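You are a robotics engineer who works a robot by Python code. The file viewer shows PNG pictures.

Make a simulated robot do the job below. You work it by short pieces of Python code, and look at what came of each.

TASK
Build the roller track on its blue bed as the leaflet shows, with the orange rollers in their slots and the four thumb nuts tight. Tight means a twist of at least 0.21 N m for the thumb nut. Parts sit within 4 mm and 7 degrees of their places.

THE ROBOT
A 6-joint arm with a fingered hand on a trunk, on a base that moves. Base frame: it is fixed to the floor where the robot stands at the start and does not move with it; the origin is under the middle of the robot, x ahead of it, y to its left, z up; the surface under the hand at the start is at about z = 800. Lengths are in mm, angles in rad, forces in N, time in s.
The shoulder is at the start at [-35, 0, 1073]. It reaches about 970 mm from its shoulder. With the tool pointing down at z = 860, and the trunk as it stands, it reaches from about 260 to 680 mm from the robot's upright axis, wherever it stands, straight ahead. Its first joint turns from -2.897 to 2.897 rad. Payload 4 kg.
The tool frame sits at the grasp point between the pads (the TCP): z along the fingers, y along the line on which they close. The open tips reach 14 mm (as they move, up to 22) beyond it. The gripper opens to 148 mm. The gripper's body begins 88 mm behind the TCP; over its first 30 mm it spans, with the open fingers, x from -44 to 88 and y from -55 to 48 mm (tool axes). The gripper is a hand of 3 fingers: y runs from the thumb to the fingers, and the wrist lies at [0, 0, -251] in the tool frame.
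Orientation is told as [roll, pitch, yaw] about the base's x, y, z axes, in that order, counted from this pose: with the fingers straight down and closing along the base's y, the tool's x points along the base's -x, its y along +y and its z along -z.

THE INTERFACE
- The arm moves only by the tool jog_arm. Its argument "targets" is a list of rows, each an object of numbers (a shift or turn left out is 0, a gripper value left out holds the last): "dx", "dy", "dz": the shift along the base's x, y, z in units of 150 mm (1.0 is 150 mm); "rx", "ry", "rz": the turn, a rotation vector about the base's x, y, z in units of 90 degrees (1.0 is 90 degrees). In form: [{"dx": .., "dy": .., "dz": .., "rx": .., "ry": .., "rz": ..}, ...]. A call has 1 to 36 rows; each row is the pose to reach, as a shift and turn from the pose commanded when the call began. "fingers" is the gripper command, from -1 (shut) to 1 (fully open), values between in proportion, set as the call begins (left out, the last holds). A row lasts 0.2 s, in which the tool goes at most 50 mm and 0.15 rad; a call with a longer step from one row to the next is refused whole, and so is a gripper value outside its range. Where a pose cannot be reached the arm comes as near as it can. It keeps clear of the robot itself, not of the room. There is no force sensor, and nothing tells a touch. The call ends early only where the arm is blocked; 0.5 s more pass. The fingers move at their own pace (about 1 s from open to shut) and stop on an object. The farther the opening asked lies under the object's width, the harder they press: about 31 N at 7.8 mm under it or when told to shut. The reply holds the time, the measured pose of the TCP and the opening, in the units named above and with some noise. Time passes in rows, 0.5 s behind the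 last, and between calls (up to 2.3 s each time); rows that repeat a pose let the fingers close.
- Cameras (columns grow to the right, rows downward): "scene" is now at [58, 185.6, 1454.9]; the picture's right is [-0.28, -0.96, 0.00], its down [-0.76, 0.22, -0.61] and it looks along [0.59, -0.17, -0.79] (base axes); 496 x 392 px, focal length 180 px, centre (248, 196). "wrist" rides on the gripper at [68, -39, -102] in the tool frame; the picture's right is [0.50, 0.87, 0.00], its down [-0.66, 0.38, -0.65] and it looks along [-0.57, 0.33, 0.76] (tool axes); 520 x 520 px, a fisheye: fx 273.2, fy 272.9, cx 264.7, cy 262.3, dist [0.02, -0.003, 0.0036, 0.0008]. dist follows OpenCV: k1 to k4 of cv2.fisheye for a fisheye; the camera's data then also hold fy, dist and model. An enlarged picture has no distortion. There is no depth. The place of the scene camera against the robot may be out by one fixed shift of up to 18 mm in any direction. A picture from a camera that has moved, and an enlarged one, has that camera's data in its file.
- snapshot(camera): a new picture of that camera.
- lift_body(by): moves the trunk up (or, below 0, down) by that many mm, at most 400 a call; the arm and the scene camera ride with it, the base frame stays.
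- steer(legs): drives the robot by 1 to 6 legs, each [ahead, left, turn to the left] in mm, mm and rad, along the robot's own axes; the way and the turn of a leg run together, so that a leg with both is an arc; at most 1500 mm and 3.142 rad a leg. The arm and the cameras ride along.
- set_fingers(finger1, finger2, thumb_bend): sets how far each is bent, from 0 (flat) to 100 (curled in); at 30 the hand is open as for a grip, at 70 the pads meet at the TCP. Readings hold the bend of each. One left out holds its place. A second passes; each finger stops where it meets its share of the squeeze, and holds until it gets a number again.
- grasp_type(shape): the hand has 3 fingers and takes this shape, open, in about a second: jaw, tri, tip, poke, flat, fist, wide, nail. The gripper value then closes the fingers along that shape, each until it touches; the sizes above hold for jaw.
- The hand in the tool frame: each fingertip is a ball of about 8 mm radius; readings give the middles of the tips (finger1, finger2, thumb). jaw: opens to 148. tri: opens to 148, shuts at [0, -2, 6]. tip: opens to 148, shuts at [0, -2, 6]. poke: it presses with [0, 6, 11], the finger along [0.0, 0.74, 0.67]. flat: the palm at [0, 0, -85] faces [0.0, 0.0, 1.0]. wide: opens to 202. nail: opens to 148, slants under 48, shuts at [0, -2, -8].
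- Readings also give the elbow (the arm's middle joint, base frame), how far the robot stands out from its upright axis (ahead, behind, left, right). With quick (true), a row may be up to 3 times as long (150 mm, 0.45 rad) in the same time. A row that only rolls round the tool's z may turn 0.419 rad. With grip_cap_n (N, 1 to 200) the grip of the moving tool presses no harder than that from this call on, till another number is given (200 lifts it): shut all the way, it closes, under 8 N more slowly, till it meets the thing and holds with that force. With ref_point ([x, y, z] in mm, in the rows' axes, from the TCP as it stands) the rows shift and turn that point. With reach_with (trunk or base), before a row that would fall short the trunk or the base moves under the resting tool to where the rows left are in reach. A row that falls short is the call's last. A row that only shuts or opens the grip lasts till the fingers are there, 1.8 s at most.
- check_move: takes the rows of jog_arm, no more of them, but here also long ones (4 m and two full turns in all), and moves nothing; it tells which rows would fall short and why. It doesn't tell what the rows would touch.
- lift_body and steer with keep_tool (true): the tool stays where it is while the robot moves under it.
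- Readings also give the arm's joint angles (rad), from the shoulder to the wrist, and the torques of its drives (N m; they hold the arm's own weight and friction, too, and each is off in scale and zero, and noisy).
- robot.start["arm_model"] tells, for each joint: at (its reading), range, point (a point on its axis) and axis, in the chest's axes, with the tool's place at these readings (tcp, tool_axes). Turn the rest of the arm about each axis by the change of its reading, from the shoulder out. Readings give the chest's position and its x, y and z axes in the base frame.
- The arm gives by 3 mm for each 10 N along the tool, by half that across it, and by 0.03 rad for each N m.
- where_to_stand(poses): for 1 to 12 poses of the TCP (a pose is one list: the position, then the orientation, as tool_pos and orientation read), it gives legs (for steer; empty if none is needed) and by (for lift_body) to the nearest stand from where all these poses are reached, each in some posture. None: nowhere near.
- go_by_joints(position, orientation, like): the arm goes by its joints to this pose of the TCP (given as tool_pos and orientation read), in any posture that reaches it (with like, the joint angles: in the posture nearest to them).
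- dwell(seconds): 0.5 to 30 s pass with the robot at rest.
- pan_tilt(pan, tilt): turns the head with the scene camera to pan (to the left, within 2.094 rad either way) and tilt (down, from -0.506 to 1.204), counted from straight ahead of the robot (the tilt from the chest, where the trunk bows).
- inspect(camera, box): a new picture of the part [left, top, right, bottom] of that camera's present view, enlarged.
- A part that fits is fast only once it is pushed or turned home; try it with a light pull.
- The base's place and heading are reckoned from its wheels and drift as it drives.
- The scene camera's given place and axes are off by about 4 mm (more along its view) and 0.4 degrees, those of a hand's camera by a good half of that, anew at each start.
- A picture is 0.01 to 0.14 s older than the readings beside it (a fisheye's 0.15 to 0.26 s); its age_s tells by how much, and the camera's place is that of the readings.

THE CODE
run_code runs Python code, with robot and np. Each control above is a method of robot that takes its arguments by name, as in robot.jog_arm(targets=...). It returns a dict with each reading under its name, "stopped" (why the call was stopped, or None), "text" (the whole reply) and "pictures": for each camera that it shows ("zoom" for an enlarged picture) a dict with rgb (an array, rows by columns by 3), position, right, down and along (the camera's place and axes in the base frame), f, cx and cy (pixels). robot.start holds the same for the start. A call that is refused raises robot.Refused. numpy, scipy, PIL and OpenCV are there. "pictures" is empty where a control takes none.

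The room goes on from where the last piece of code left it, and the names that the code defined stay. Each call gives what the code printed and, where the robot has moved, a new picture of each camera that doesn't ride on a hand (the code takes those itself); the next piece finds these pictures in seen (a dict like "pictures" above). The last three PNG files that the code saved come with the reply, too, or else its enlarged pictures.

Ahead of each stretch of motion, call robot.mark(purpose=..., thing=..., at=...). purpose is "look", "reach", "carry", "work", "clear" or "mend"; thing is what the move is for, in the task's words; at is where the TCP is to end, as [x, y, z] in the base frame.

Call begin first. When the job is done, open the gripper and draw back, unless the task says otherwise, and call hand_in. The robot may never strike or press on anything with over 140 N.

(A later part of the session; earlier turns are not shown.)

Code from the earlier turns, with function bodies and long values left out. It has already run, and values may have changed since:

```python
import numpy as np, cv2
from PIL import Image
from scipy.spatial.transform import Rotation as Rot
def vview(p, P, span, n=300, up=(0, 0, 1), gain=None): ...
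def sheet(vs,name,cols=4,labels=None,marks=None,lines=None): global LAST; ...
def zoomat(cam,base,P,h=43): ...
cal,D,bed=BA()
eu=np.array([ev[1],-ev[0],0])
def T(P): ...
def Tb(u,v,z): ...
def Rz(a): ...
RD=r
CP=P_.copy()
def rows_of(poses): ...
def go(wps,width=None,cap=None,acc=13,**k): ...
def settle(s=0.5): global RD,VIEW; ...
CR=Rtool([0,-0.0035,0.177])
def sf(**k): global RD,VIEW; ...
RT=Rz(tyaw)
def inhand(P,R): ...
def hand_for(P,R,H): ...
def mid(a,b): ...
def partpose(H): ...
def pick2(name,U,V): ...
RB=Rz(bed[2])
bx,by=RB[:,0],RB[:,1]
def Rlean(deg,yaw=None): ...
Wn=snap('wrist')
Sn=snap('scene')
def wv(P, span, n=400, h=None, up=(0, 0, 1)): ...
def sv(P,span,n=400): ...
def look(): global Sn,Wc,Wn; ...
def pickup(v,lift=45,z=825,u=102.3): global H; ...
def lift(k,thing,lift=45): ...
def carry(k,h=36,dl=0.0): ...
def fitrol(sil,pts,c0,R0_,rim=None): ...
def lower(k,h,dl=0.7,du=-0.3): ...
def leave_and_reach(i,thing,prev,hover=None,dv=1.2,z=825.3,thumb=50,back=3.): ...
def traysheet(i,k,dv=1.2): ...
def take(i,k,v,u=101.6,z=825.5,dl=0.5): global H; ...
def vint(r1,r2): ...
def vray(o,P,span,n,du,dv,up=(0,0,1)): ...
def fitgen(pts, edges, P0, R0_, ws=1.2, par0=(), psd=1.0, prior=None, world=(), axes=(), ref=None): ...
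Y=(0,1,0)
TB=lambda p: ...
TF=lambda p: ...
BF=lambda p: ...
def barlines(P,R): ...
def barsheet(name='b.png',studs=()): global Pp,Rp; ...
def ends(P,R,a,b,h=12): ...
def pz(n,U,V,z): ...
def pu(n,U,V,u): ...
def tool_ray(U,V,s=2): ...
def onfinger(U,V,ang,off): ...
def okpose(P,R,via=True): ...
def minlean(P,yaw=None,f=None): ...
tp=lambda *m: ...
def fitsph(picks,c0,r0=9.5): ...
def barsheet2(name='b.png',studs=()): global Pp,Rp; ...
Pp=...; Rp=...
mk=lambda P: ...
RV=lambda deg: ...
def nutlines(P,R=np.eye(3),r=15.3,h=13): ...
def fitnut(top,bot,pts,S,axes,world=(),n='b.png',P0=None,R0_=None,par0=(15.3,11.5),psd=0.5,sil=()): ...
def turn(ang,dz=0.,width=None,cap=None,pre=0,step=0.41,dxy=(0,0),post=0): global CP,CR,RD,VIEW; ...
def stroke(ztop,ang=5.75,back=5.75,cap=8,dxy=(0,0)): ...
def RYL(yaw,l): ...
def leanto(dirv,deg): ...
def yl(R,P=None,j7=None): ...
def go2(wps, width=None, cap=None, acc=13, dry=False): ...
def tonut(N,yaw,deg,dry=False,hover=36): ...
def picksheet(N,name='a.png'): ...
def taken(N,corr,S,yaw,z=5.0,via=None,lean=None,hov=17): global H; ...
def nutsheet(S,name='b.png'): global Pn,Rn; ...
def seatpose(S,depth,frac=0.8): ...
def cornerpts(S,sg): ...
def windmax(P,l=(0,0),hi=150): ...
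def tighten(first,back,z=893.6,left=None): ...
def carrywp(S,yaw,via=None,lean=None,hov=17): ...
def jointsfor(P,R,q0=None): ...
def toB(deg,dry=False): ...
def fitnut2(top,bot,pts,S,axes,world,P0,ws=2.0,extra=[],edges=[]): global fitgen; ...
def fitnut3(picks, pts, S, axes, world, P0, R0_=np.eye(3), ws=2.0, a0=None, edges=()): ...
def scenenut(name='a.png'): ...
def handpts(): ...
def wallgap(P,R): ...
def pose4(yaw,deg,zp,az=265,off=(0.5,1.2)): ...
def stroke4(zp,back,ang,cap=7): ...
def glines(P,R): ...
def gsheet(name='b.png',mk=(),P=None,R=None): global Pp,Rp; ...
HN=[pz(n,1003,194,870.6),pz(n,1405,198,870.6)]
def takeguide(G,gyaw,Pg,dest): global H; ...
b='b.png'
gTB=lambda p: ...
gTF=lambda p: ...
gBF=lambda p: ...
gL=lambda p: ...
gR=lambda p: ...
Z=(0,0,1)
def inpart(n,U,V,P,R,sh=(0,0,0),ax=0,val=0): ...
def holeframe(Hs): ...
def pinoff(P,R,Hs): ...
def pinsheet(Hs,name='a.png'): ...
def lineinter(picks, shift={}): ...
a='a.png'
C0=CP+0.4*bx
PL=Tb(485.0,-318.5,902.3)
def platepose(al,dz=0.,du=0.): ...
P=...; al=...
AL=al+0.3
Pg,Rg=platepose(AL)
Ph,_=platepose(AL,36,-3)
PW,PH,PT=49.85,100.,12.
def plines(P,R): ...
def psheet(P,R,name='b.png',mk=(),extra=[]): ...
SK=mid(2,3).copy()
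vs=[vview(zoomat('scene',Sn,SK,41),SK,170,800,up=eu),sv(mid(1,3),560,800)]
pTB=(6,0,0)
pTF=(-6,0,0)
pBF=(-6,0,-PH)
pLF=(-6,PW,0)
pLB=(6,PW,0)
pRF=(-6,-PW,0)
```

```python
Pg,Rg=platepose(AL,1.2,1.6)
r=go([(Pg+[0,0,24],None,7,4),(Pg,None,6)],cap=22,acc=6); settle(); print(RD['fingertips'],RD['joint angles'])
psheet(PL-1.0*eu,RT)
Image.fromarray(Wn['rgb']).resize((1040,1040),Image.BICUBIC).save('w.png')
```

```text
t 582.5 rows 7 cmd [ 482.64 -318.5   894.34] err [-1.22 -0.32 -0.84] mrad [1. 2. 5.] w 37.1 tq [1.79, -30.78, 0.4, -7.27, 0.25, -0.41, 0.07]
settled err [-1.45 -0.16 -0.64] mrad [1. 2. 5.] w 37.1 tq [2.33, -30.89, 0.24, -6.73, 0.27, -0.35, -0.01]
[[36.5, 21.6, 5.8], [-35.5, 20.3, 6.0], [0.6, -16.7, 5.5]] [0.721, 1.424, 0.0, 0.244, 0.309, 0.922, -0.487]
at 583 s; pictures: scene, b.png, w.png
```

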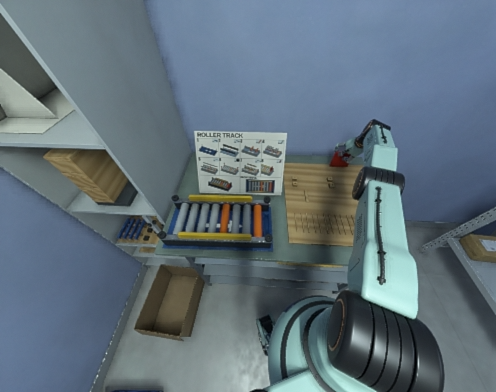

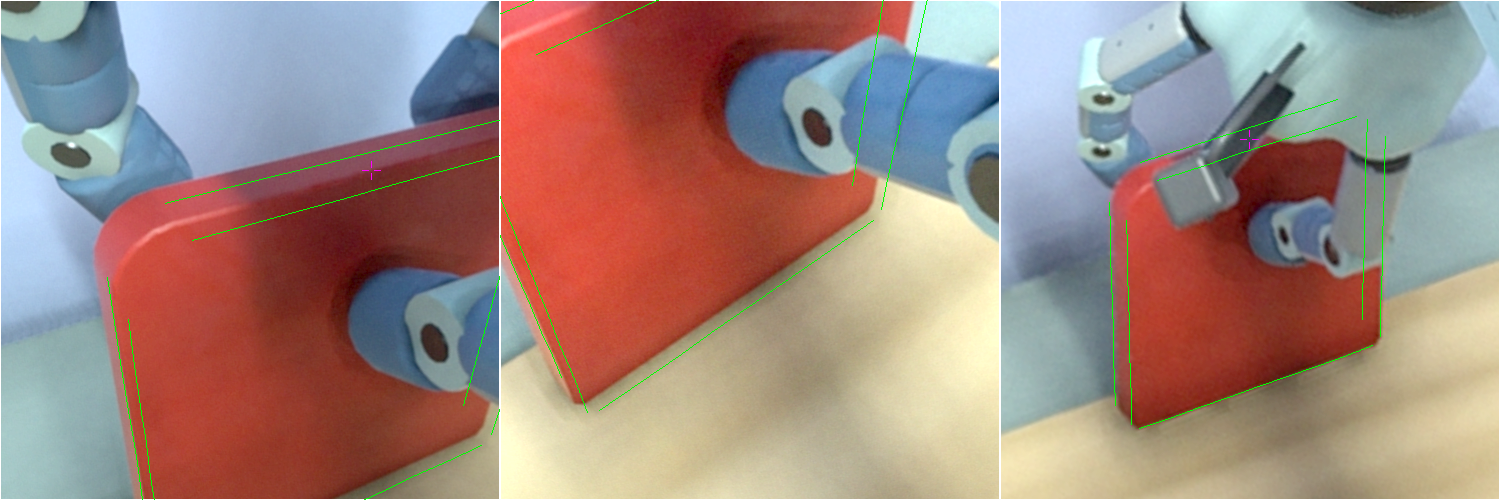

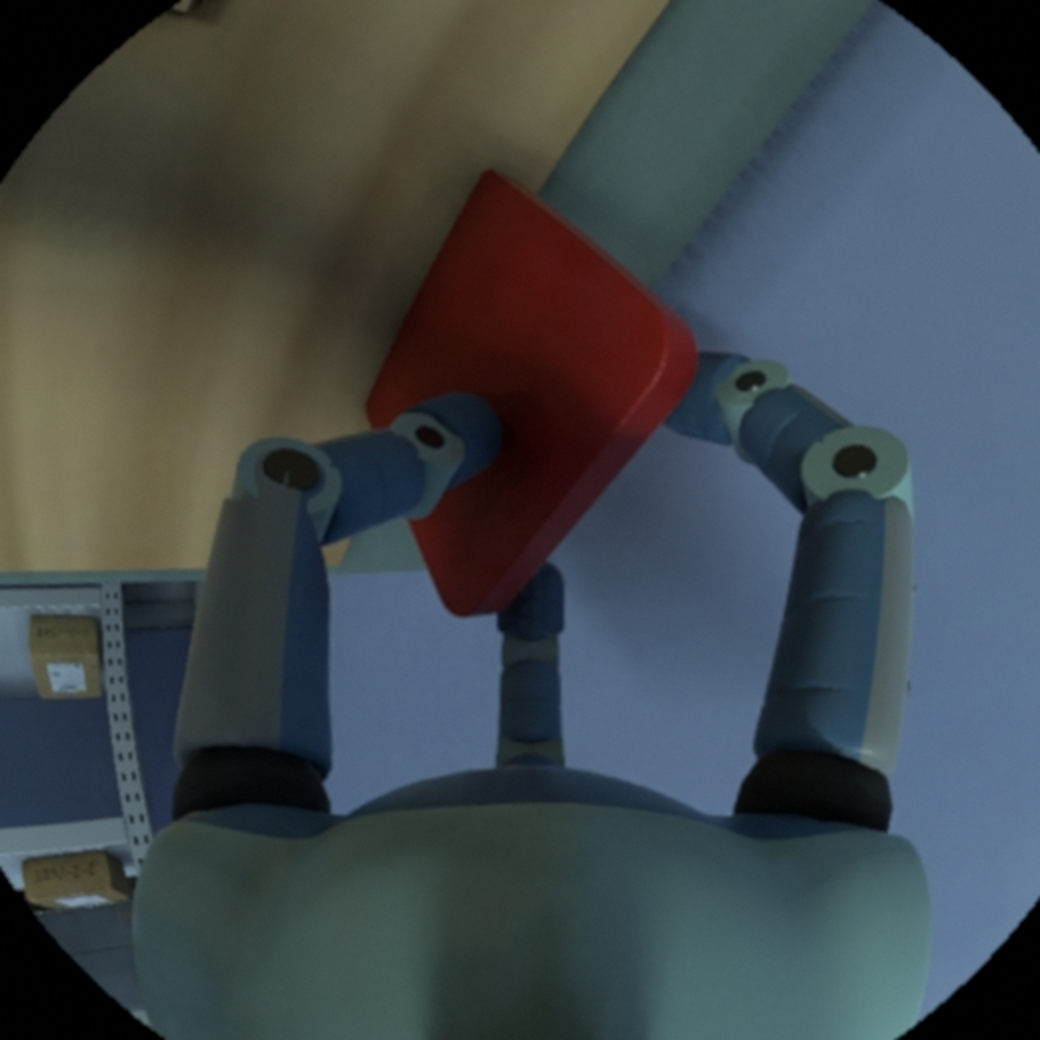

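```python
sf(finger1=58,finger2=58,thumb_bend=80); print(RD['joint torques'],T(np.array(RD['tool_pos'])))
Rq=RT@Rot.from_euler('y',-18,degrees=True).as_matrix(); Pq=CP+CR@np.array([0,10,-3]); psheet(Pq,Rq)
Image.fromarray(Wn['rgb']).resize((1040,1040),Image.BICUBIC).save('w.png')
```

```text
t 584.0 None [[28.0, 19.3, 6.8], [-27.9, 18.8, 6.9], [0.1, -1.7, 2.0]] [56.0, 56.0, 72.0] 20.7
[2.22, -32.59, -0.02, -7.3, 0.28, -0.38, -0.07] [ 480.89 -318.71  893.2 ]
at 584 s; pictures: scene, b.png, w.png
```

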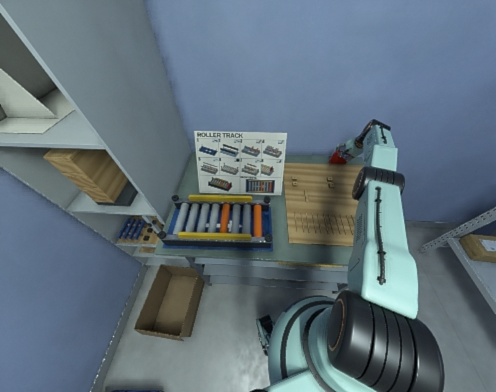

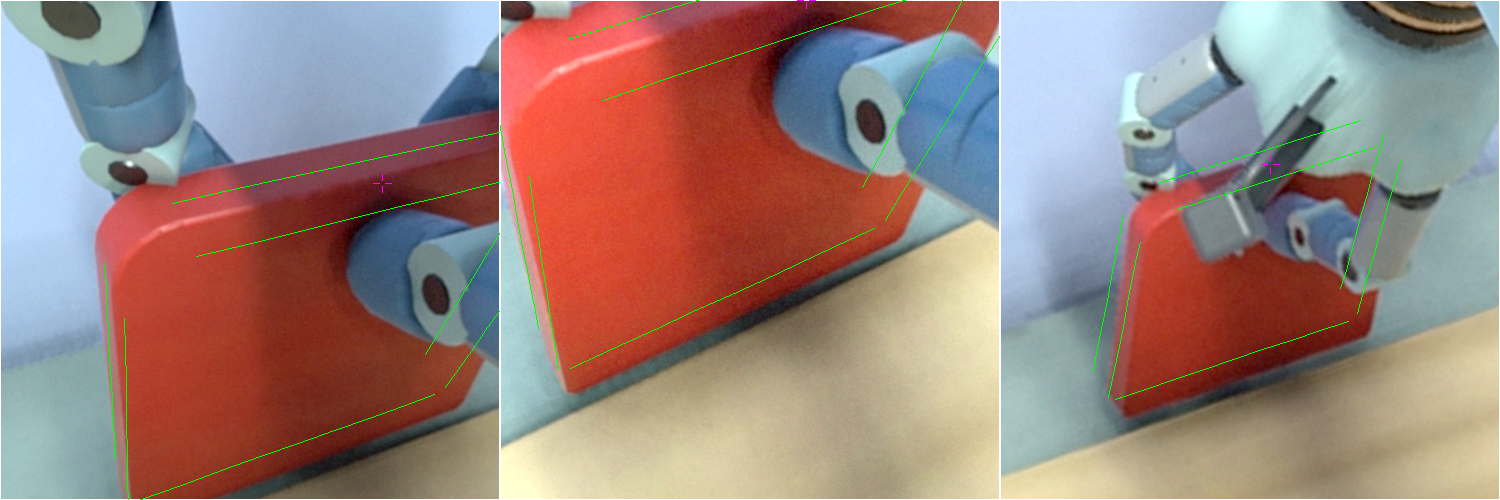

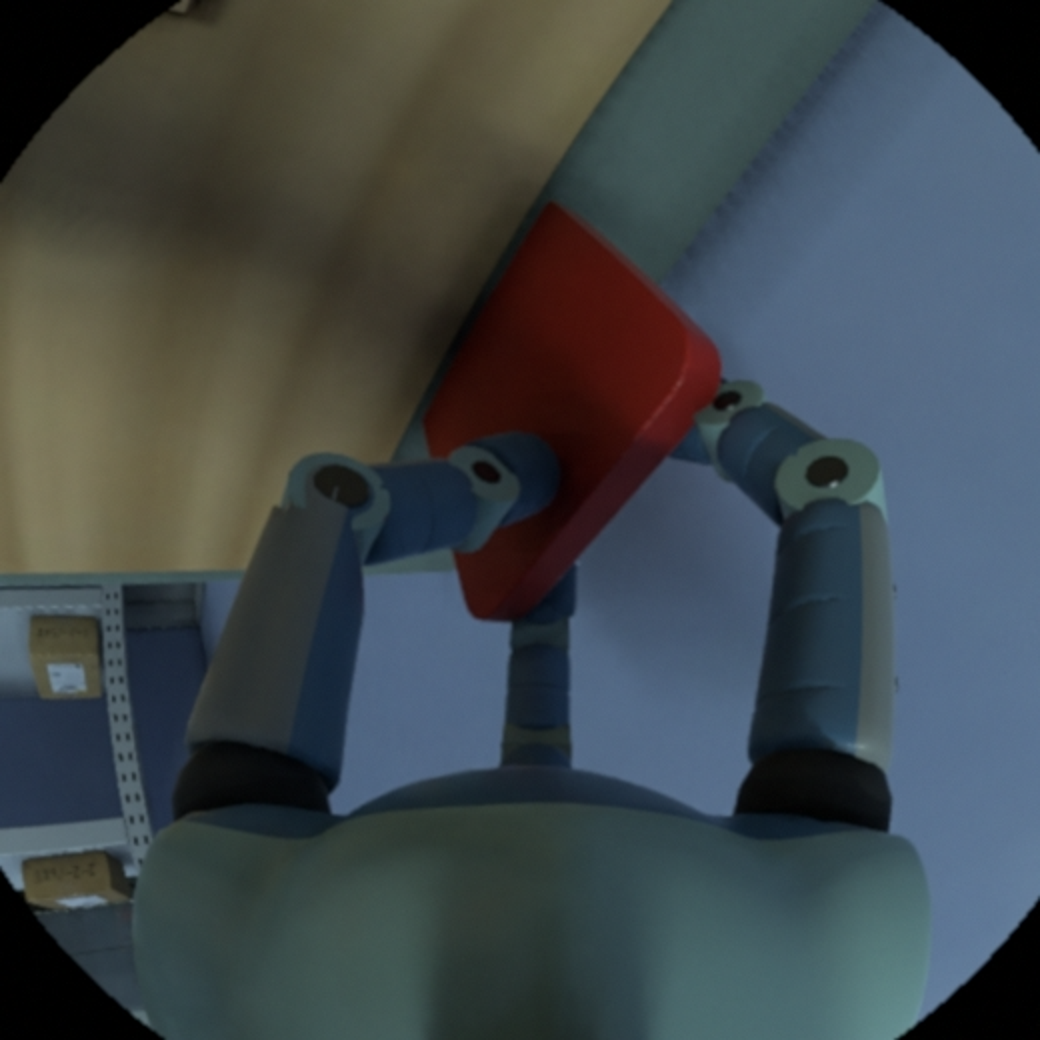

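```python
Pq,Rq=fitgen([],[(b,160,181,pTB,Y),(b,495,110,pTB,Y),(b,180,219,pTF,Y),(b,495,141,pTF,Y),(b,200,492,pBF,Y),(b,450,410,pBF,Y),(b,580,391,pBF,Y),(b,890,246,pBF,Y),(b,113,290,pLF,Z),(b,131,490,pLF,Z),(b,96,250,pLB,Z),(b,118,470,pLB,Z),(b,904,230,pRF,Z),(b,990,55,pRF,Z),
 (b,1165,187,pTB,Y),(b,1170,210,pTF,Y),(b,1135,415,pBF,Y),(b,1360,339,pBF,Y),(b,1139,245,pLF,Z),(b,1124,400,pLF,Z),(b,1124,230,pLB,Z),(b,1108,380,pLB,Z),(b,1375,300,pRF,Z),(b,1371,328,pRF,Z)],Pq,RT@Rot.from_euler('y',-12,degrees=True).as_matrix(),ws=2.0,ref=RT)
print('in hand',CR.T@(Pq-CP))
O=mid(2,3); Bq=lambda P:np.r_[(RB.T@(P-O))[:2],P[2]].round(2)
def pbx(n,U,V,x):
    _,o,d=pick2(n,U,V); return o+d*(x-(o-O)@bx)/(d@bx)
print('floor far',Bq(pz(a,367,233,804.4)),Bq(pz(a,418,236,804.4)))
xf=Bq(pz(a,392,234.5,804.4))[0]
print('chamfer bottom',Bq(pbx(a,367,185,xf)),Bq(pbx(a,425,185,xf)))
for zt in(821,823,825): print(zt,[Bq(pz(a,U,V,zt)).tolist() for U,V in[(343,159),(446,159),(358,170),(434,170),(364,560),(447,560),(349,560),(461,560)]])
```

```text
pose [ 491.81 -319.07  900.53] turn mrad [  -7. -217.   -2.] wrist shift [ 0.06 -1.83 -7.7 ] [-5.7 -5.7  2.6] par [] sd [1.57 1.2  1.42] [3. 4. 4.]
res [0.8, 0.3, 0.9, 2.2, 2.1, 0.1, 0.5, 0.7, 0.1, 0.2, 0.1, 0.1, 0.3, 0.2, 1.4, 0.1, 0.4, 0.0, 0.5, 0.2, 0.4, 0.3, 0.4, 0.0]
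in hand [-0.57 11.03 -0.81]
floor far [ 50.92   4.69 804.4 ] [ 50.32  -6.68 804.4 ]
chamfer bottom [ 50.62   6.03 824.85] [ 50.62  -6.62 825.21]
821 [[59.7, 10.84, 821.0], [60.12, -11.89, 821.0], [56.9, 7.61, 821.0], [57.2, -9.14, 821.0], [-38.65, 8.54, 821.0], [-38.51, -8.73, 821.0], [-38.68, 11.65, 821.0], [-38.49, -11.65, 821.0]]
823 [[58.42, 10.99, 823.0], [58.84, -11.68, 823.0], [55.63, 7.76, 823.0], [55.93, -8.94, 823.0], [-39.65, 8.69, 823.0], [-39.51, -8.53, 823.0], [-39.68, 11.79, 823.0], [-39.49, -11.44, 823.0]]
825 [[57.14, 11.14, 825.0], [57.55, -11.47, 825.0], [54.35, 7.92, 825.0], [54.66, -8.73, 825.0], [-40.65, 8.84, 825.0], [-40.51, -8.33, 825.0], [-40.68, 11.94, 825.0], [-40.49, -11.23, 825.0]]
at 584 s; pictures: none, as the robot has not moved
```

```python
H=(np.array([-0.3,10.5,-3.0]),CR.T@Rq)
RS=Rz(bed[2]+np.pi/2); SO=np.r_[O[:2],804.4]
Pt,Rt_=hand_for(SO+[0,0,44+PH]-2*by,RS,H); yt,lt=yl(Rt_); print(T(Pt),yt,np.degrees(np.linalg.norm(lt)))
robot.mark(purpose='carry',thing='red plate',at=hand_for(SO+[0,0,PH],RS,H)[0].round().tolist())
P1,R1=hand_for(Tb(400,-295,955),RT,H); y1,l1=yl(R1)
wp=[(CP+[0,0,22]-8*eu,None,None,9,10),(P1,y1,l1,30,50),(Pt-110*by+35*bx+[0,0,14],yt,lt,42,70),(Pt,None,None,22)]
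p,t=go2(wp,acc=8,dry=True); print(len(p),t[:150]); print([T(P+R@(H[0]+H[1]@np.array([0,0,-PH]))).round(0).tolist() for P,R in p])
```

```text
[ 67.94  83.61 942.4 ] -8.065818754561533 17.378838155661303
26 every row is in reach
fingertips at the last pose, as now bent (base frame): [[459.0, 104.0, 942.0], [515.0, 97.0, 941.0], [484.0, 79.0, 940.0]]
[[510.0, -320.0, 808.0], [507.0, -320.0, 817.0], [500.0, -318.0, 826.0], [478.0, -313.0, 833.0], [447.0, -306.0, 842.0], [412.0, -295.0, 850.0], [382.0, -278.0, 855.0], [361.0, -262.0, 856.0], [339.0, -242.0, 856.0], [316.0, -222.0, 857.0], [293.0, -201.0, 857.0], [270.0, -180.0, 858.0], [248.0, -159.0, 858.0], [226.0, -138.0, 859.0], [204.0, -116.0, 859.0], [182.0, -94.0, 860.0], [160.0, -72.0, 861.0], [140.0, -51.0, 861.0], [118.0, -24.0, 861.0], [102.0, 4.0, 859.0], [91.0, 29.0, 856.0], [83.0, 51.0, 854.0], [76.0, 69.0, 851.0], [72.0, 82.0, 850.0], [69.0, 90.0, 849.0], [68.0, 93.0, 848.0]]
at 584 s; pictures: scene
```

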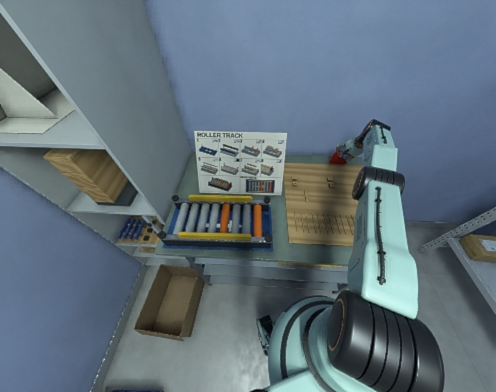

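```python
go2(wp,acc=8); settle(); print(RD['fingertips'],RD['joint angles'])
sk=lambda x,y,z: np.r_[(O+x*bx+y*by)[:2],z]
SL=[[sk(x,y,z) for x,y in[(-a_,-b_),(a_,-b_),(a_,b_),(-a_,b_),(-a_,-b_)]] for a_,b_,z in[(55.6,11.5,827),(52.6,8.4,827)]]
def ssheet(name='b.png'):
    global Pp,Rp
    look(); Pp,Rp=partpose(H); mp=lambda *m: Pp+Rp@np.array(m,float); zb=(mp(0,0,-PH)[2]+827)/2
    vs=[wv(mp(0,25,-10),90,500),wv(sk(-45,-4,zb),60,500),wv(sk(45,-4,zb),60,500),sv(mp(0,0,-55),170,500),sv(sk(45,0,zb),60,500),sv(mp(0,40,-15),70,500)]
    fr=lambda v,L:[m for m in L if (m-v['position'])@v['along']>20]
    sheet(vs,name,cols=3,marks=[fr(v,[m for L in SL for m in L[:4]]) for v in vs],lines=[[l_ for l_ in (fr(v,L) for L in plines(Pp,Rp)) if len(l_)>1] for v in vs])
ssheet(); Image.fromarray(Wn['rgb']).resize((1040,1040),Image.BICUBIC).save('w.png')
```

```text
t 589.5 rows 26 cmd [ 67.94  83.61 942.4 ] err [-0.45 -0.43  0.3 ] mrad [ 1. -0.  1.] w 19.8 tq [0.5, -16.79, -0.01, -4.41, 0.24, 0.27, -0.06]
settled err [-0.4  -0.73  0.3 ] mrad [ 2. -1. -0.] w 19.8 tq [0.37, -16.63, -0.73, -4.44, 0.23, 0.28, -0.05]
[[27.8, 18.2, 6.9], [-28.1, 17.7, 7.5], [-0.5, -3.7, 2.1]] [0.188, 0.346, 0.0, 2.204, 0.653, 0.55, -2.011]
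at 590 s; pictures: scene, b.png, w.png
```

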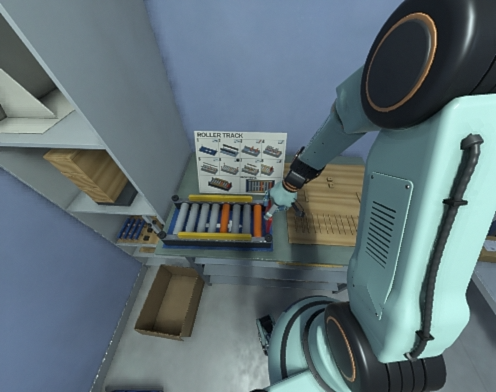

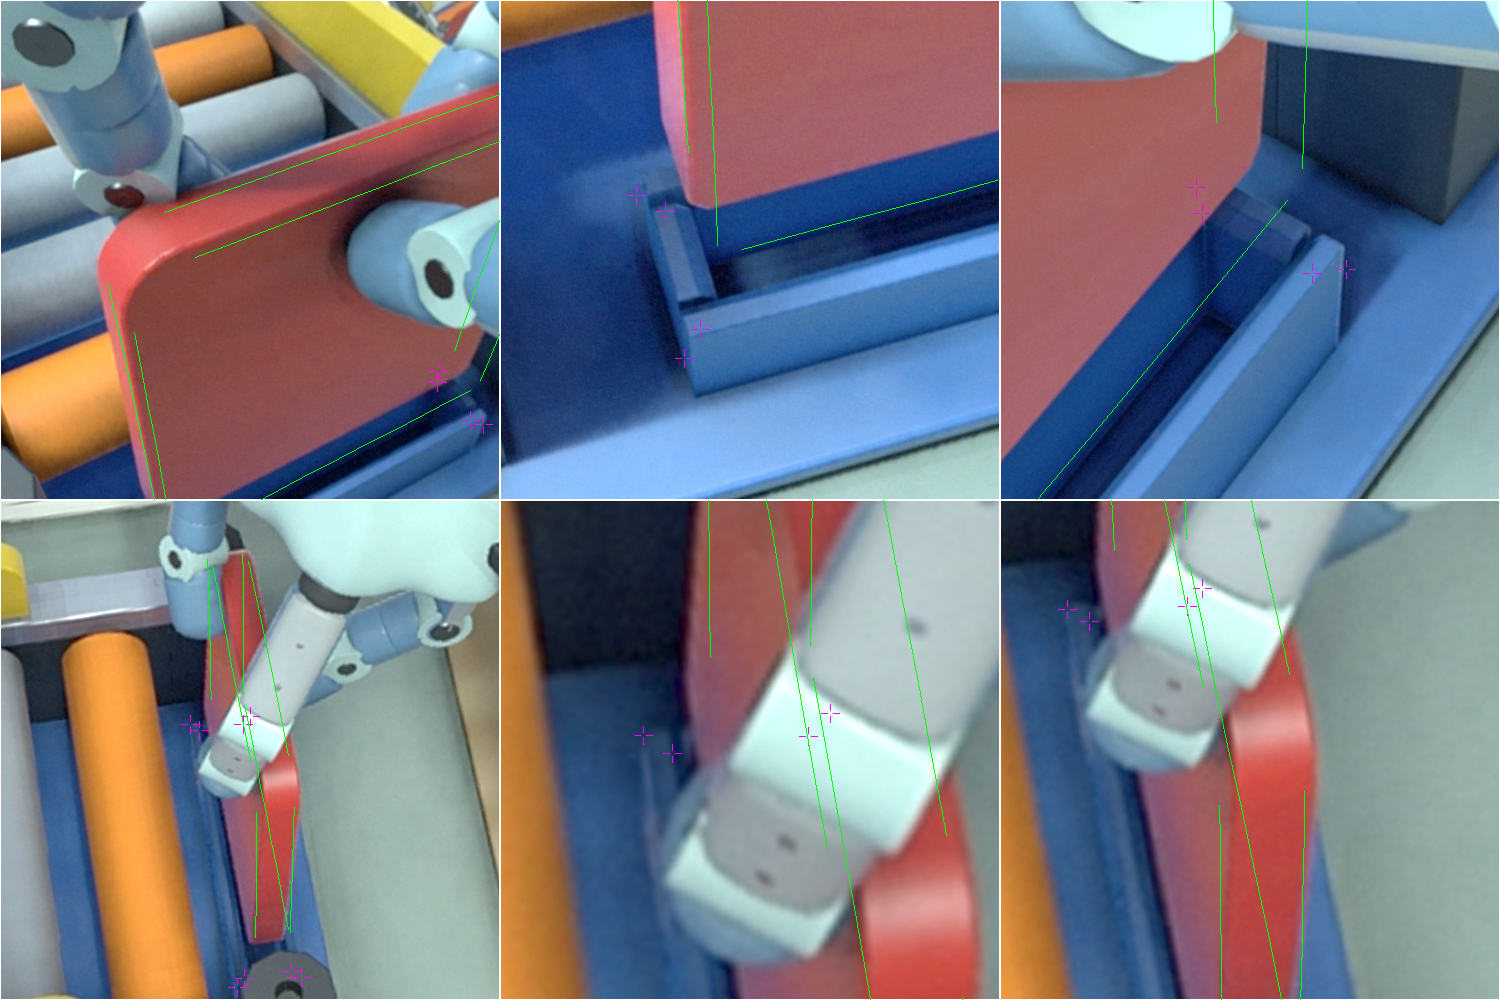

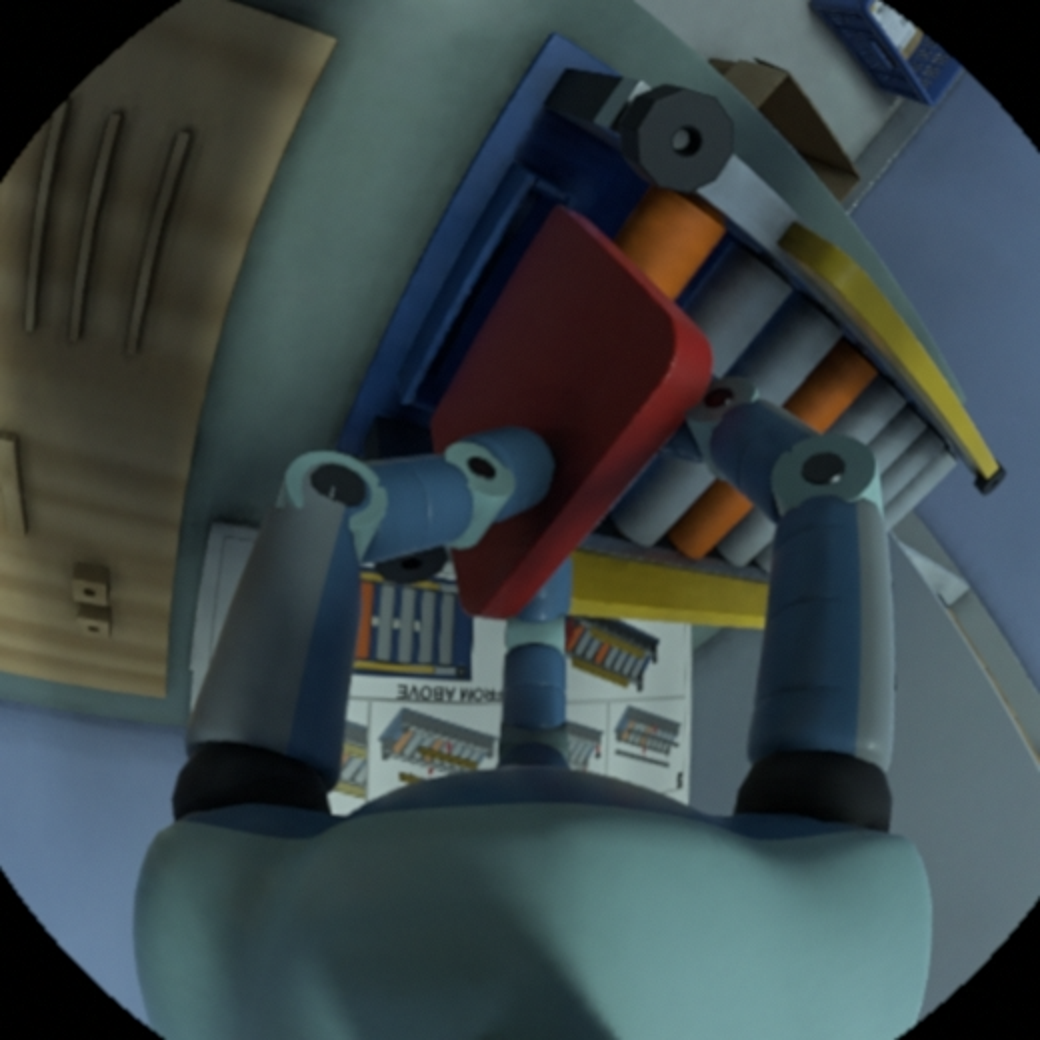

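```python
pRB=(6,-PW,0); X_=(1,0,0)
Pq,Rq=fitgen([],[(b,165,205,pTB,Y),(b,495,83,pTB,Y),(b,123,320,pLF,Z),(b,155,490,pLF,Z),(b,99,275,pLB,Z),(b,146,490,pLB,Z),(b,655,10,pLB,Z),(b,662,115,pLB,Z),(b,683,20,pLF,Z),(b,690,190,pLF,Z),(b,720,205,pBF,Y),(b,995,131,pBF,Y),(b,1266,45,pRF,Z),(b,1260,135,pRF,Z),(b,1005,447,pBF,Y),(b,1240,183,pBF,Y),
 (b,250,930,pLB,Z),(b,298,800,pLF,Z),(b,288,920,pLF,Z),(b,1232,800,pLB,Z),(b,1219,990,pLB,Z),(b,1316,790,pLF,Z),(b,1301,990,pLF,Z),(b,693,520,pRB,Z),(b,686,660,pRB,Z),(b,265,942,(0,PW,-PH+3),X_),(b,238,551,(0,-PW+3.5,-3.5),X_)],
 Pp,Rp,ws=1.5,ref=RS,world=[(b,695,398,sk(-55.8,-11.3,804.4)),(b,1338,345,sk(55.8,-11.3,804.4))])
def botoff(P,R):
    for s in(1,-1): print('bottom corner',s,Bq(P+R@np.array([0,s*50,-PH])))
botoff(Pq,Rq); print(CR.T@(Pq-CP))
```

```text
pose [ 65.4   91.52 950.71] turn mrad [  6. -44.   9.] wrist shift [-1.01 -0.85 -0.08] [-3.   3.5  2.2] par [] sd [0.44 0.25 0.53] [3. 4. 2.]
res [1.1, 0.1, 0.1, 0.2, 0.2, 0.9, 0.1, 0.2, 0.2, 0.2, 0.3, 0.2, 0.0, 0.1, 0.7, 0.2, 0.3, 0.8, 0.5, 0.1, 0.3, 0.1, 0.7, 0.1, 0.1, 0.2, 0.1, 0.4, 0.2]
bottom corner 1 [-53.29   0.84 851.11]
bottom corner -1 [ 46.71   1.72 850.51]
[ 2.37 10.1  -5.53]
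at 590 s; pictures: none, as the robot has not moved
```

```python
H=inhand(Pq,Rq)
Pt,Rt_=hand_for(np.r_[O[:2],830.5+PH],RS,H)
r=go([(Pt+[0,0,5],Rt_,7,3),(Pt,None,3)],acc=5); settle(); print(RD['fingertips']); ssheet()
```

```text
t 591.3 rows 5 cmd [ 70.49  86.44 922.57] err [ 0.65  0.3  -0.27] mrad [-1. -1.  2.] w 19.8 tq [0.28, -18.14, -0.01, -3.81, 0.28, 0.14, -0.07]
settled err [ 0.59  0.08 -0.27] mrad [-1. -1.  2.] w 19.8 tq [-0.11, -17.94, -0.11, -4.25, 0.12, 0.16, -0.04]
[[27.8, 18.2, 6.9], [-28.1, 17.7, 7.5], [-0.5, -3.7, 2.1]]
at 592 s; pictures: scene, b.png
```

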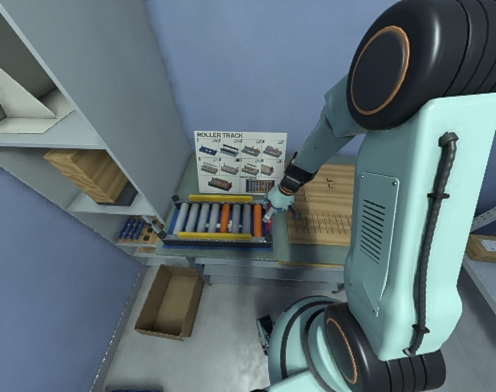

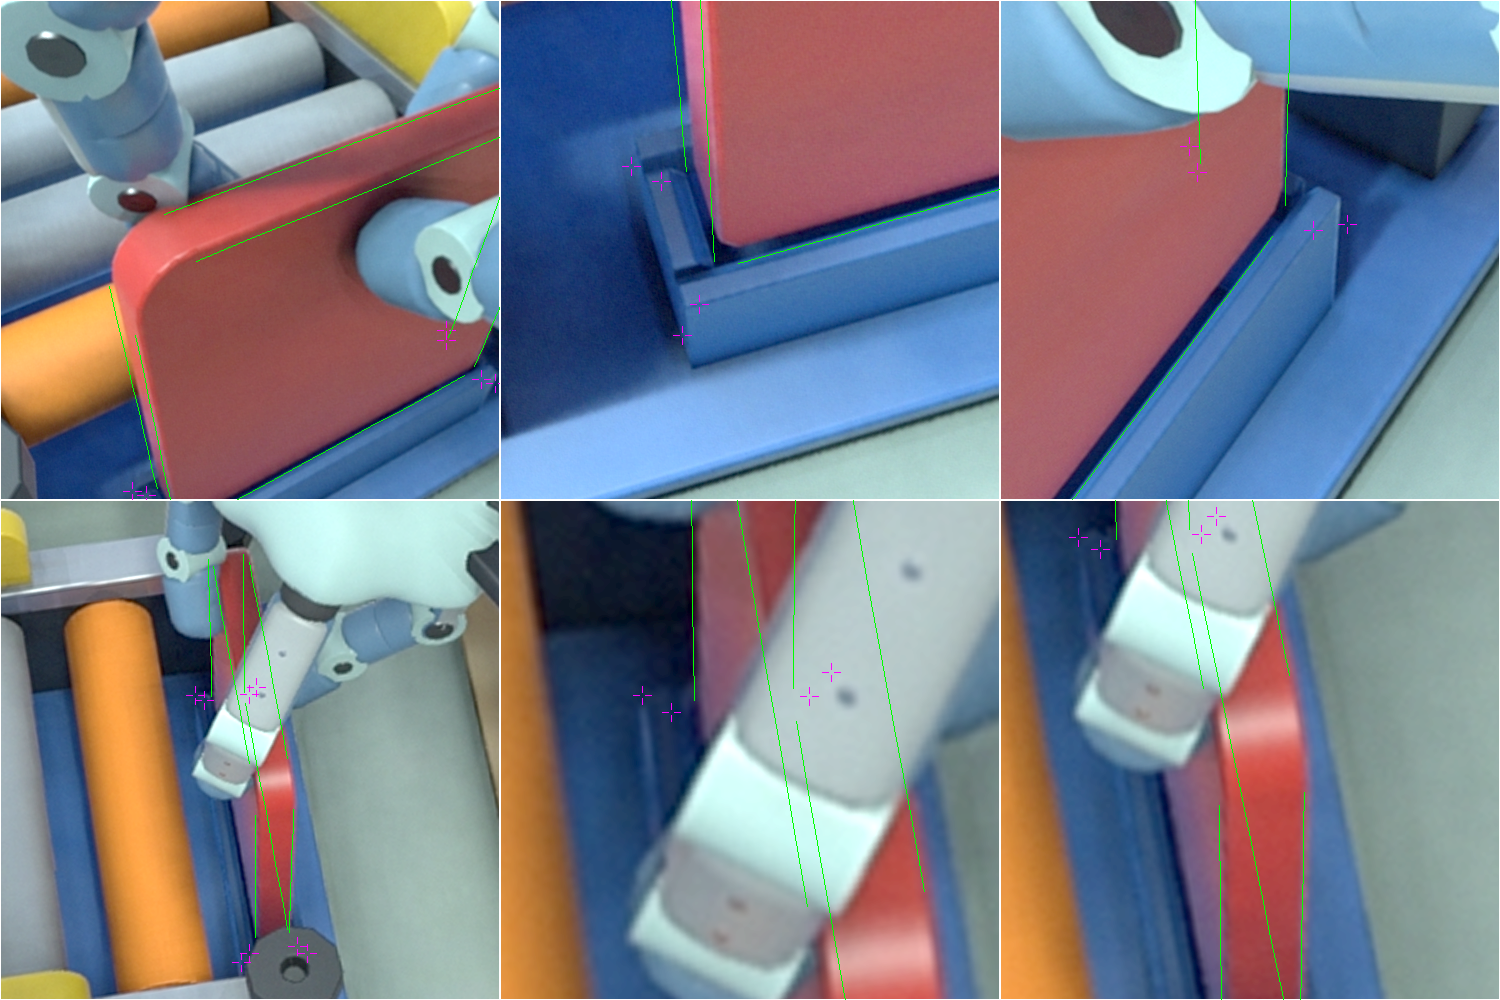

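```python
Pq,Rq=fitgen([],[(b,175,207,pTB,Y),(b,495,81,pTB,Y),(b,139,330,pLF,Z),(b,171,490,pLF,Z),(b,112,280,pLB,Z),(b,162,480,pLB,Z),(b,683,10,pLB,Z),(b,693,150,pLB,Z),(b,708,20,pLF,Z),(b,719,230,pLF,Z),(b,745,244,pBF,Y),(b,995,170,pBF,Y),(b,1286,95,pRF,Z),(b,1282,185,pRF,Z),(b,1062,495,pBF,Y),(b,1270,217,pBF,Y),
 (b,256,920,pLB,Z),(b,295,805,pLF,Z),(b,291,920,pLF,Z),(b,1222,805,pLB,Z),(b,1222,990,pLB,Z),(b,1307,790,pLF,Z),(b,1304,990,pLF,Z),(b,700,520,pRB,Z),(b,698,680,pRB,Z),(b,235,548,(0,-PW+3.5,-3.5),X_)],
 Pp,Rp,ws=1.5,ref=RS,world=[(b,692,368,sk(-55.8,-11.3,804.4)),(b,1334,300,sk(55.8,-11.3,804.4))])
botoff(Pq,Rq)
```

```text
pose [ 68.36  93.98 930.42] turn mrad [ 1. -3. -4.] wrist shift [ 0.16 -1.13 -0.42] [-3.9  8.8  1.1] par [] sd [0.47 0.23 0.51] [3. 4. 2.]
res [0.8, 0.2, 0.1, 0.3, 0.0, 0.7, 0.1, 0.1, 0.2, 0.3, 0.1, 0.6, 0.0, 0.1, 0.6, 0.0, 0.0, 0.1, 0.2, 0.1, 0.2, 0.1, 0.2, 0.2, 0.2, 0.3, 0.1, 0.3]
bottom corner 1 [-49.75  -0.23 830.49]
bottom corner -1 [ 50.25  -0.67 830.35]
at 592 s; pictures: none, as the robot has not moved
```

```python
print(CP,T(CP))
settle(); ssheet()
```

```text
[487.71  83.22 922.57] [ 70.49  86.44 922.57]
settled err [ 0.59  0.08 -0.17] mrad [-1. -1.  2.] w 19.8 tq [0.17, -16.88, -0.75, -4.3, 0.19, 0.21, -0.05]
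at 592 s; pictures: scene, b.png
```

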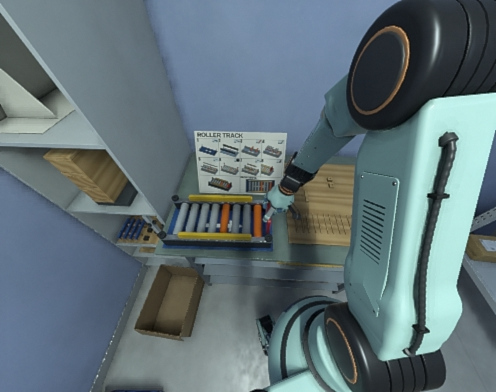

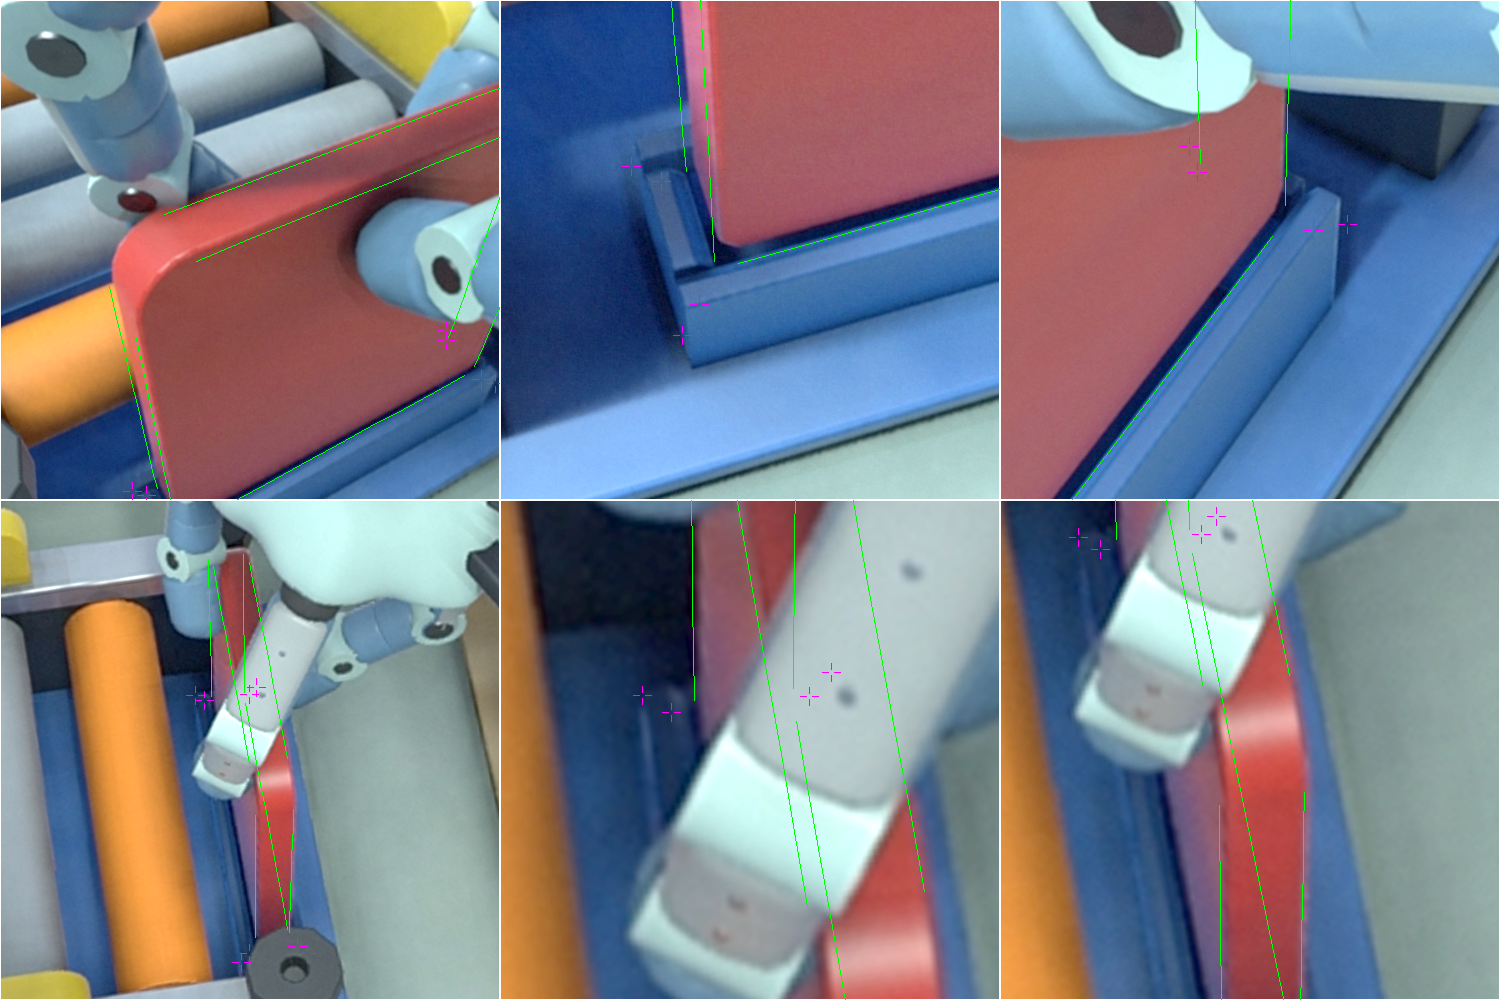

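```python
Pend=CP-0.2*bx+0.4*by+np.array([0,0,-26.])
robot.mark(purpose='carry',thing='red plate',at=[float(v) for v in Pend])
go([(CP-0.2*bx+0.4*by+np.array([0,0,-9.]),None,3)],acc=3)
print(RD['joint torques'])
ssheet()
print(np.array(RD['tool_pos'])-CP)
```

```text
t 593.6 rows 5 cmd [ 70.28  86.83 913.57] err [-0.82  0.22  0.43] mrad [-1. -1.  2.] w 17.3 tq [0.3, -18.17, 0.2, -3.88, 0.18, 0.17, 0.02]
[0.3, -18.17, 0.2, -3.88, 0.18, 0.17, 0.02]
[-0.77  0.36  0.43]
at 594 s; pictures: scene, b.png
```

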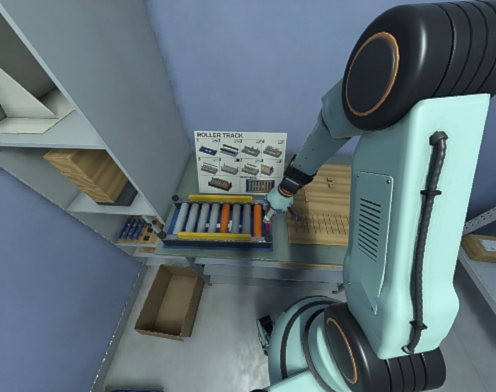

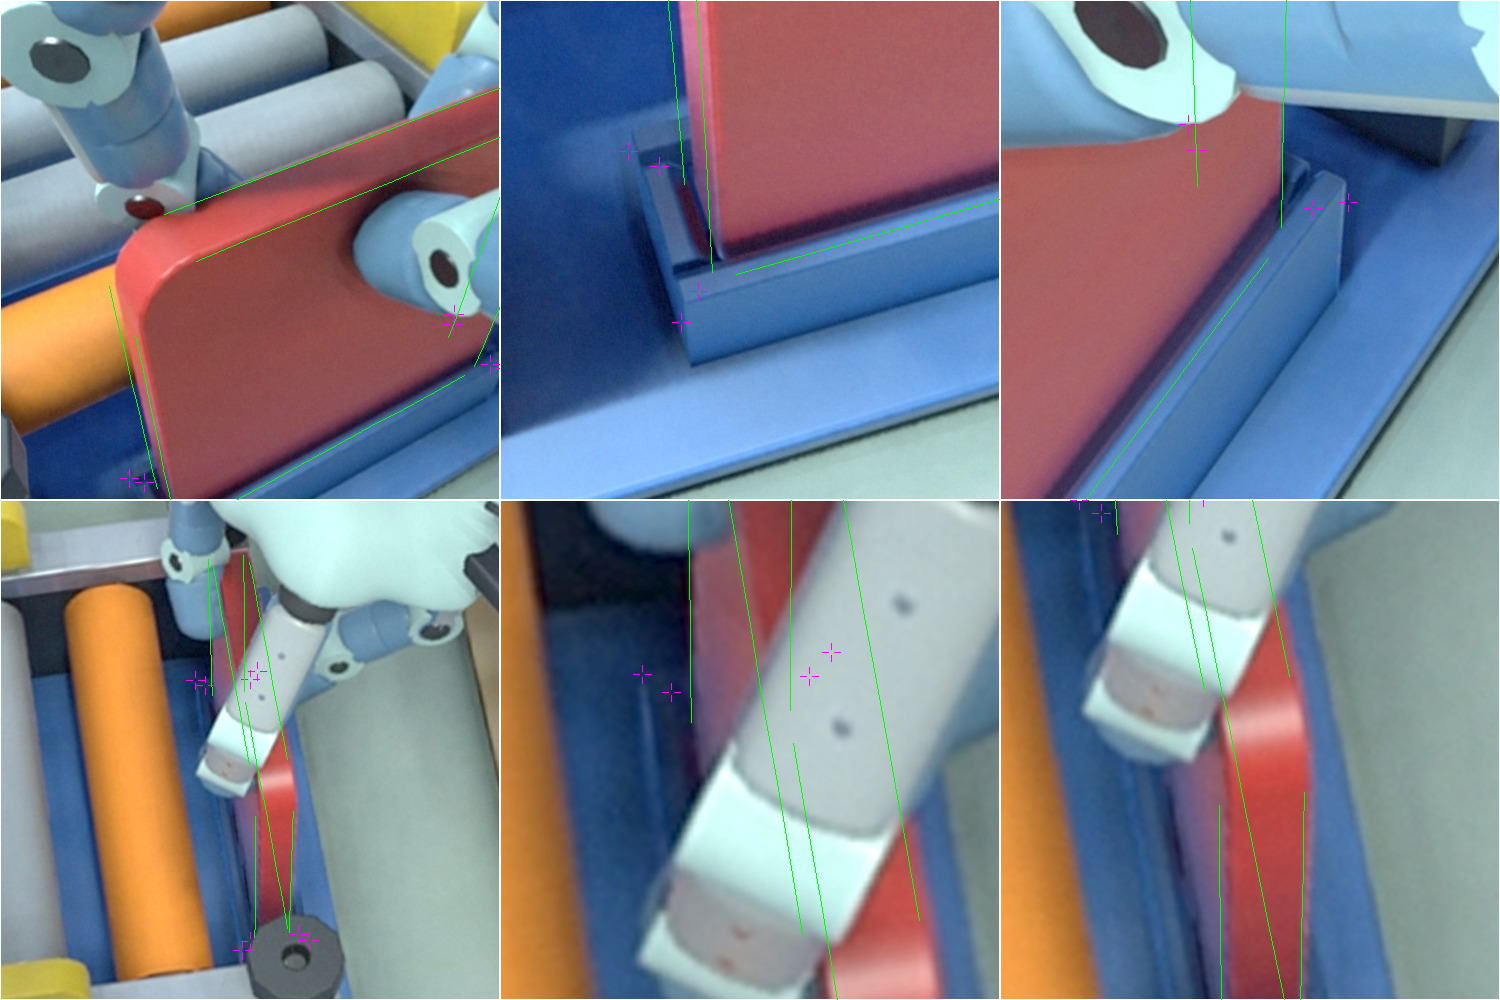

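```python
print(RD['fingertips'],RD['bend'],RD['gripper_width'])
look(); Pp,Rp=partpose(H); mp=lambda *m: Pp+Rp@np.array(m,float)
vs=[wv(sk(-45,-4,826),40,700),wv(sk(45,-4,826),50,700),wv(mp(0,0,-30),170,700),sv(mp(0,0,-55),170,700)]
sheet(vs,'b.png',cols=2)
print(T(Pp))
```

```text
[[26.9, 15.7, 6.7], [-27.1, 16.3, 6.3], [0.5, -0.8, 1.5]] [57.0, 57.0, 71.0] 17.3
[ 67.75  95.13 921.5 ]
at 594 s; pictures: b.png
```

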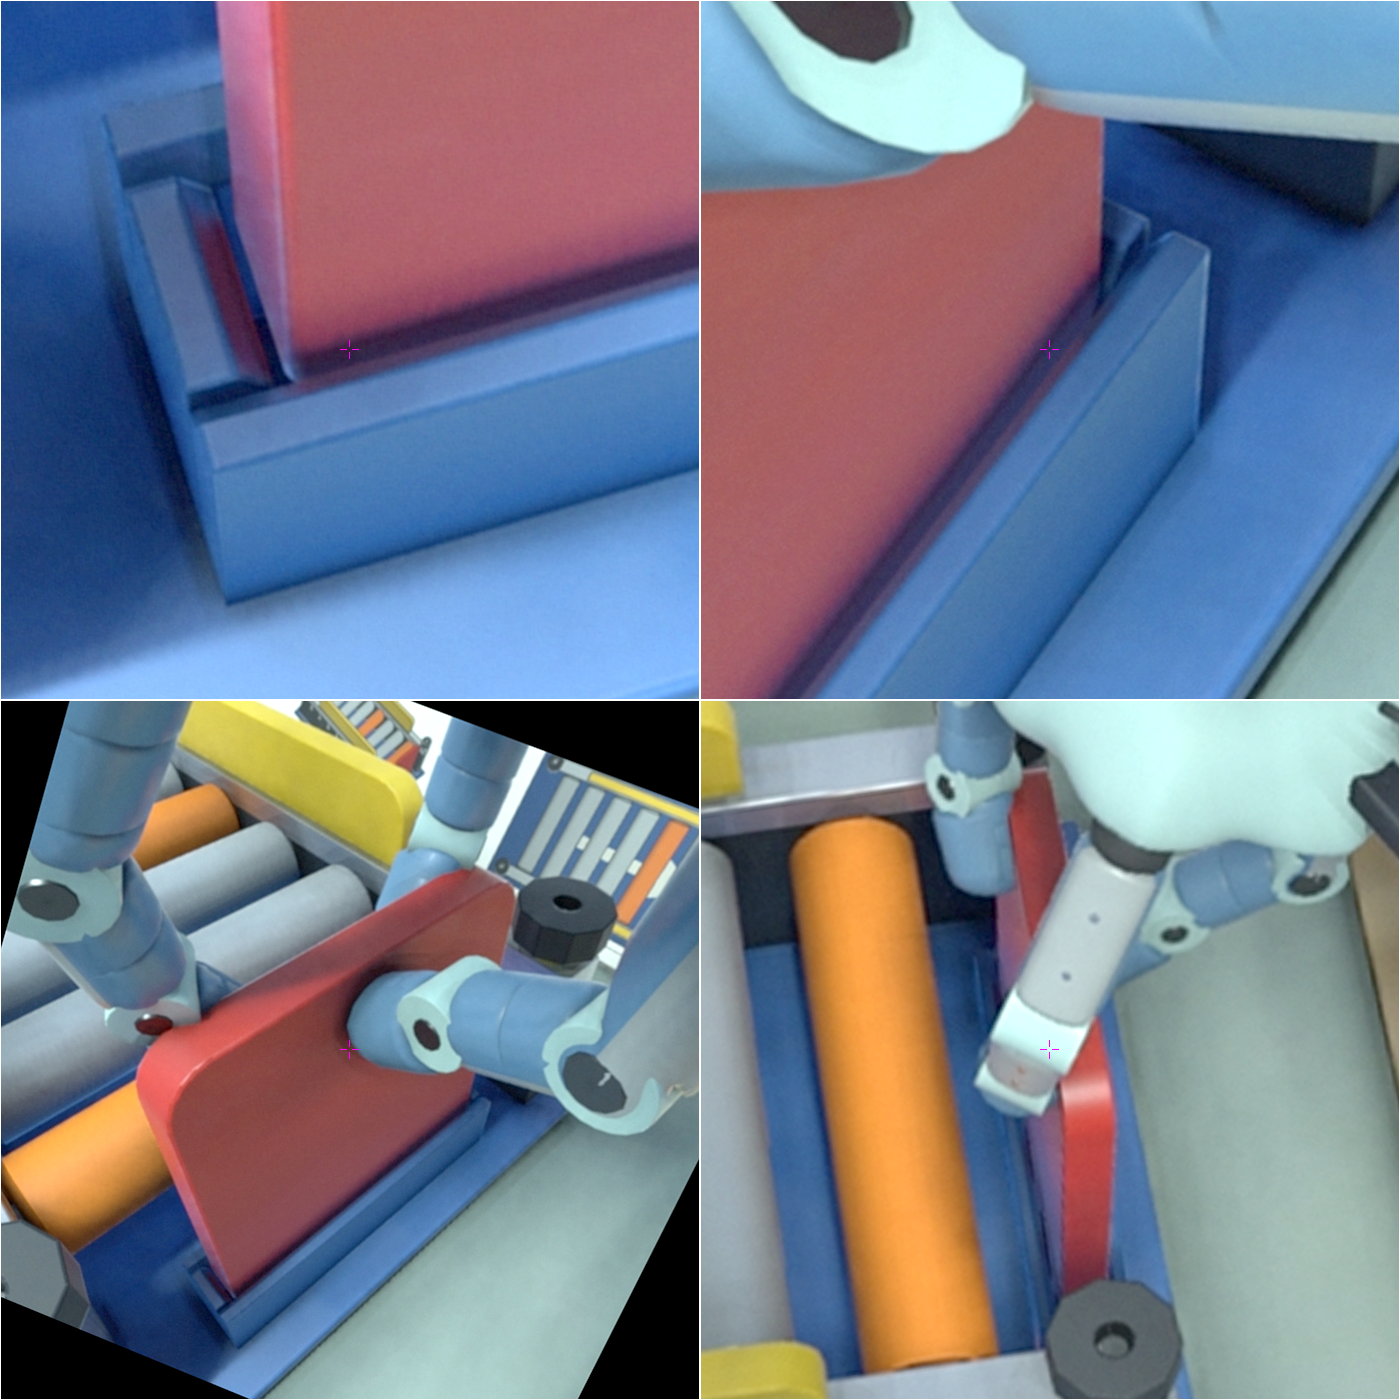

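```python
robot.mark(purpose='work',thing='red plate',at=[float(v) for v in CP+np.array([0,0,-18.])])
go([(CP+np.array([0,0,-18.]),None,4)],acc=3)
print(RD['fingertips'],RD['bend'],RD['gripper_width'])
ssheet()
print(np.array(RD['tool_pos'])-CP, T(Pp))
```

```text
t 595.3 rows 7 cmd [ 70.28  86.83 895.57] err [-0.47 -0.02  1.33] mrad [-1. -1.  1.] w 17.2 tq [0.32, -15.86, -0.29, -3.34, 0.05, 0.25, -0.15]
[[26.9, 15.7, 6.7], [-27.1, 16.3, 6.3], [0.5, -0.8, 1.5]] [58.0, 57.0, 71.0] 17.2
[-0.47  0.06  1.33] [ 67.75  95.13 903.5 ]
at 595 s; pictures: scene, b.png
```

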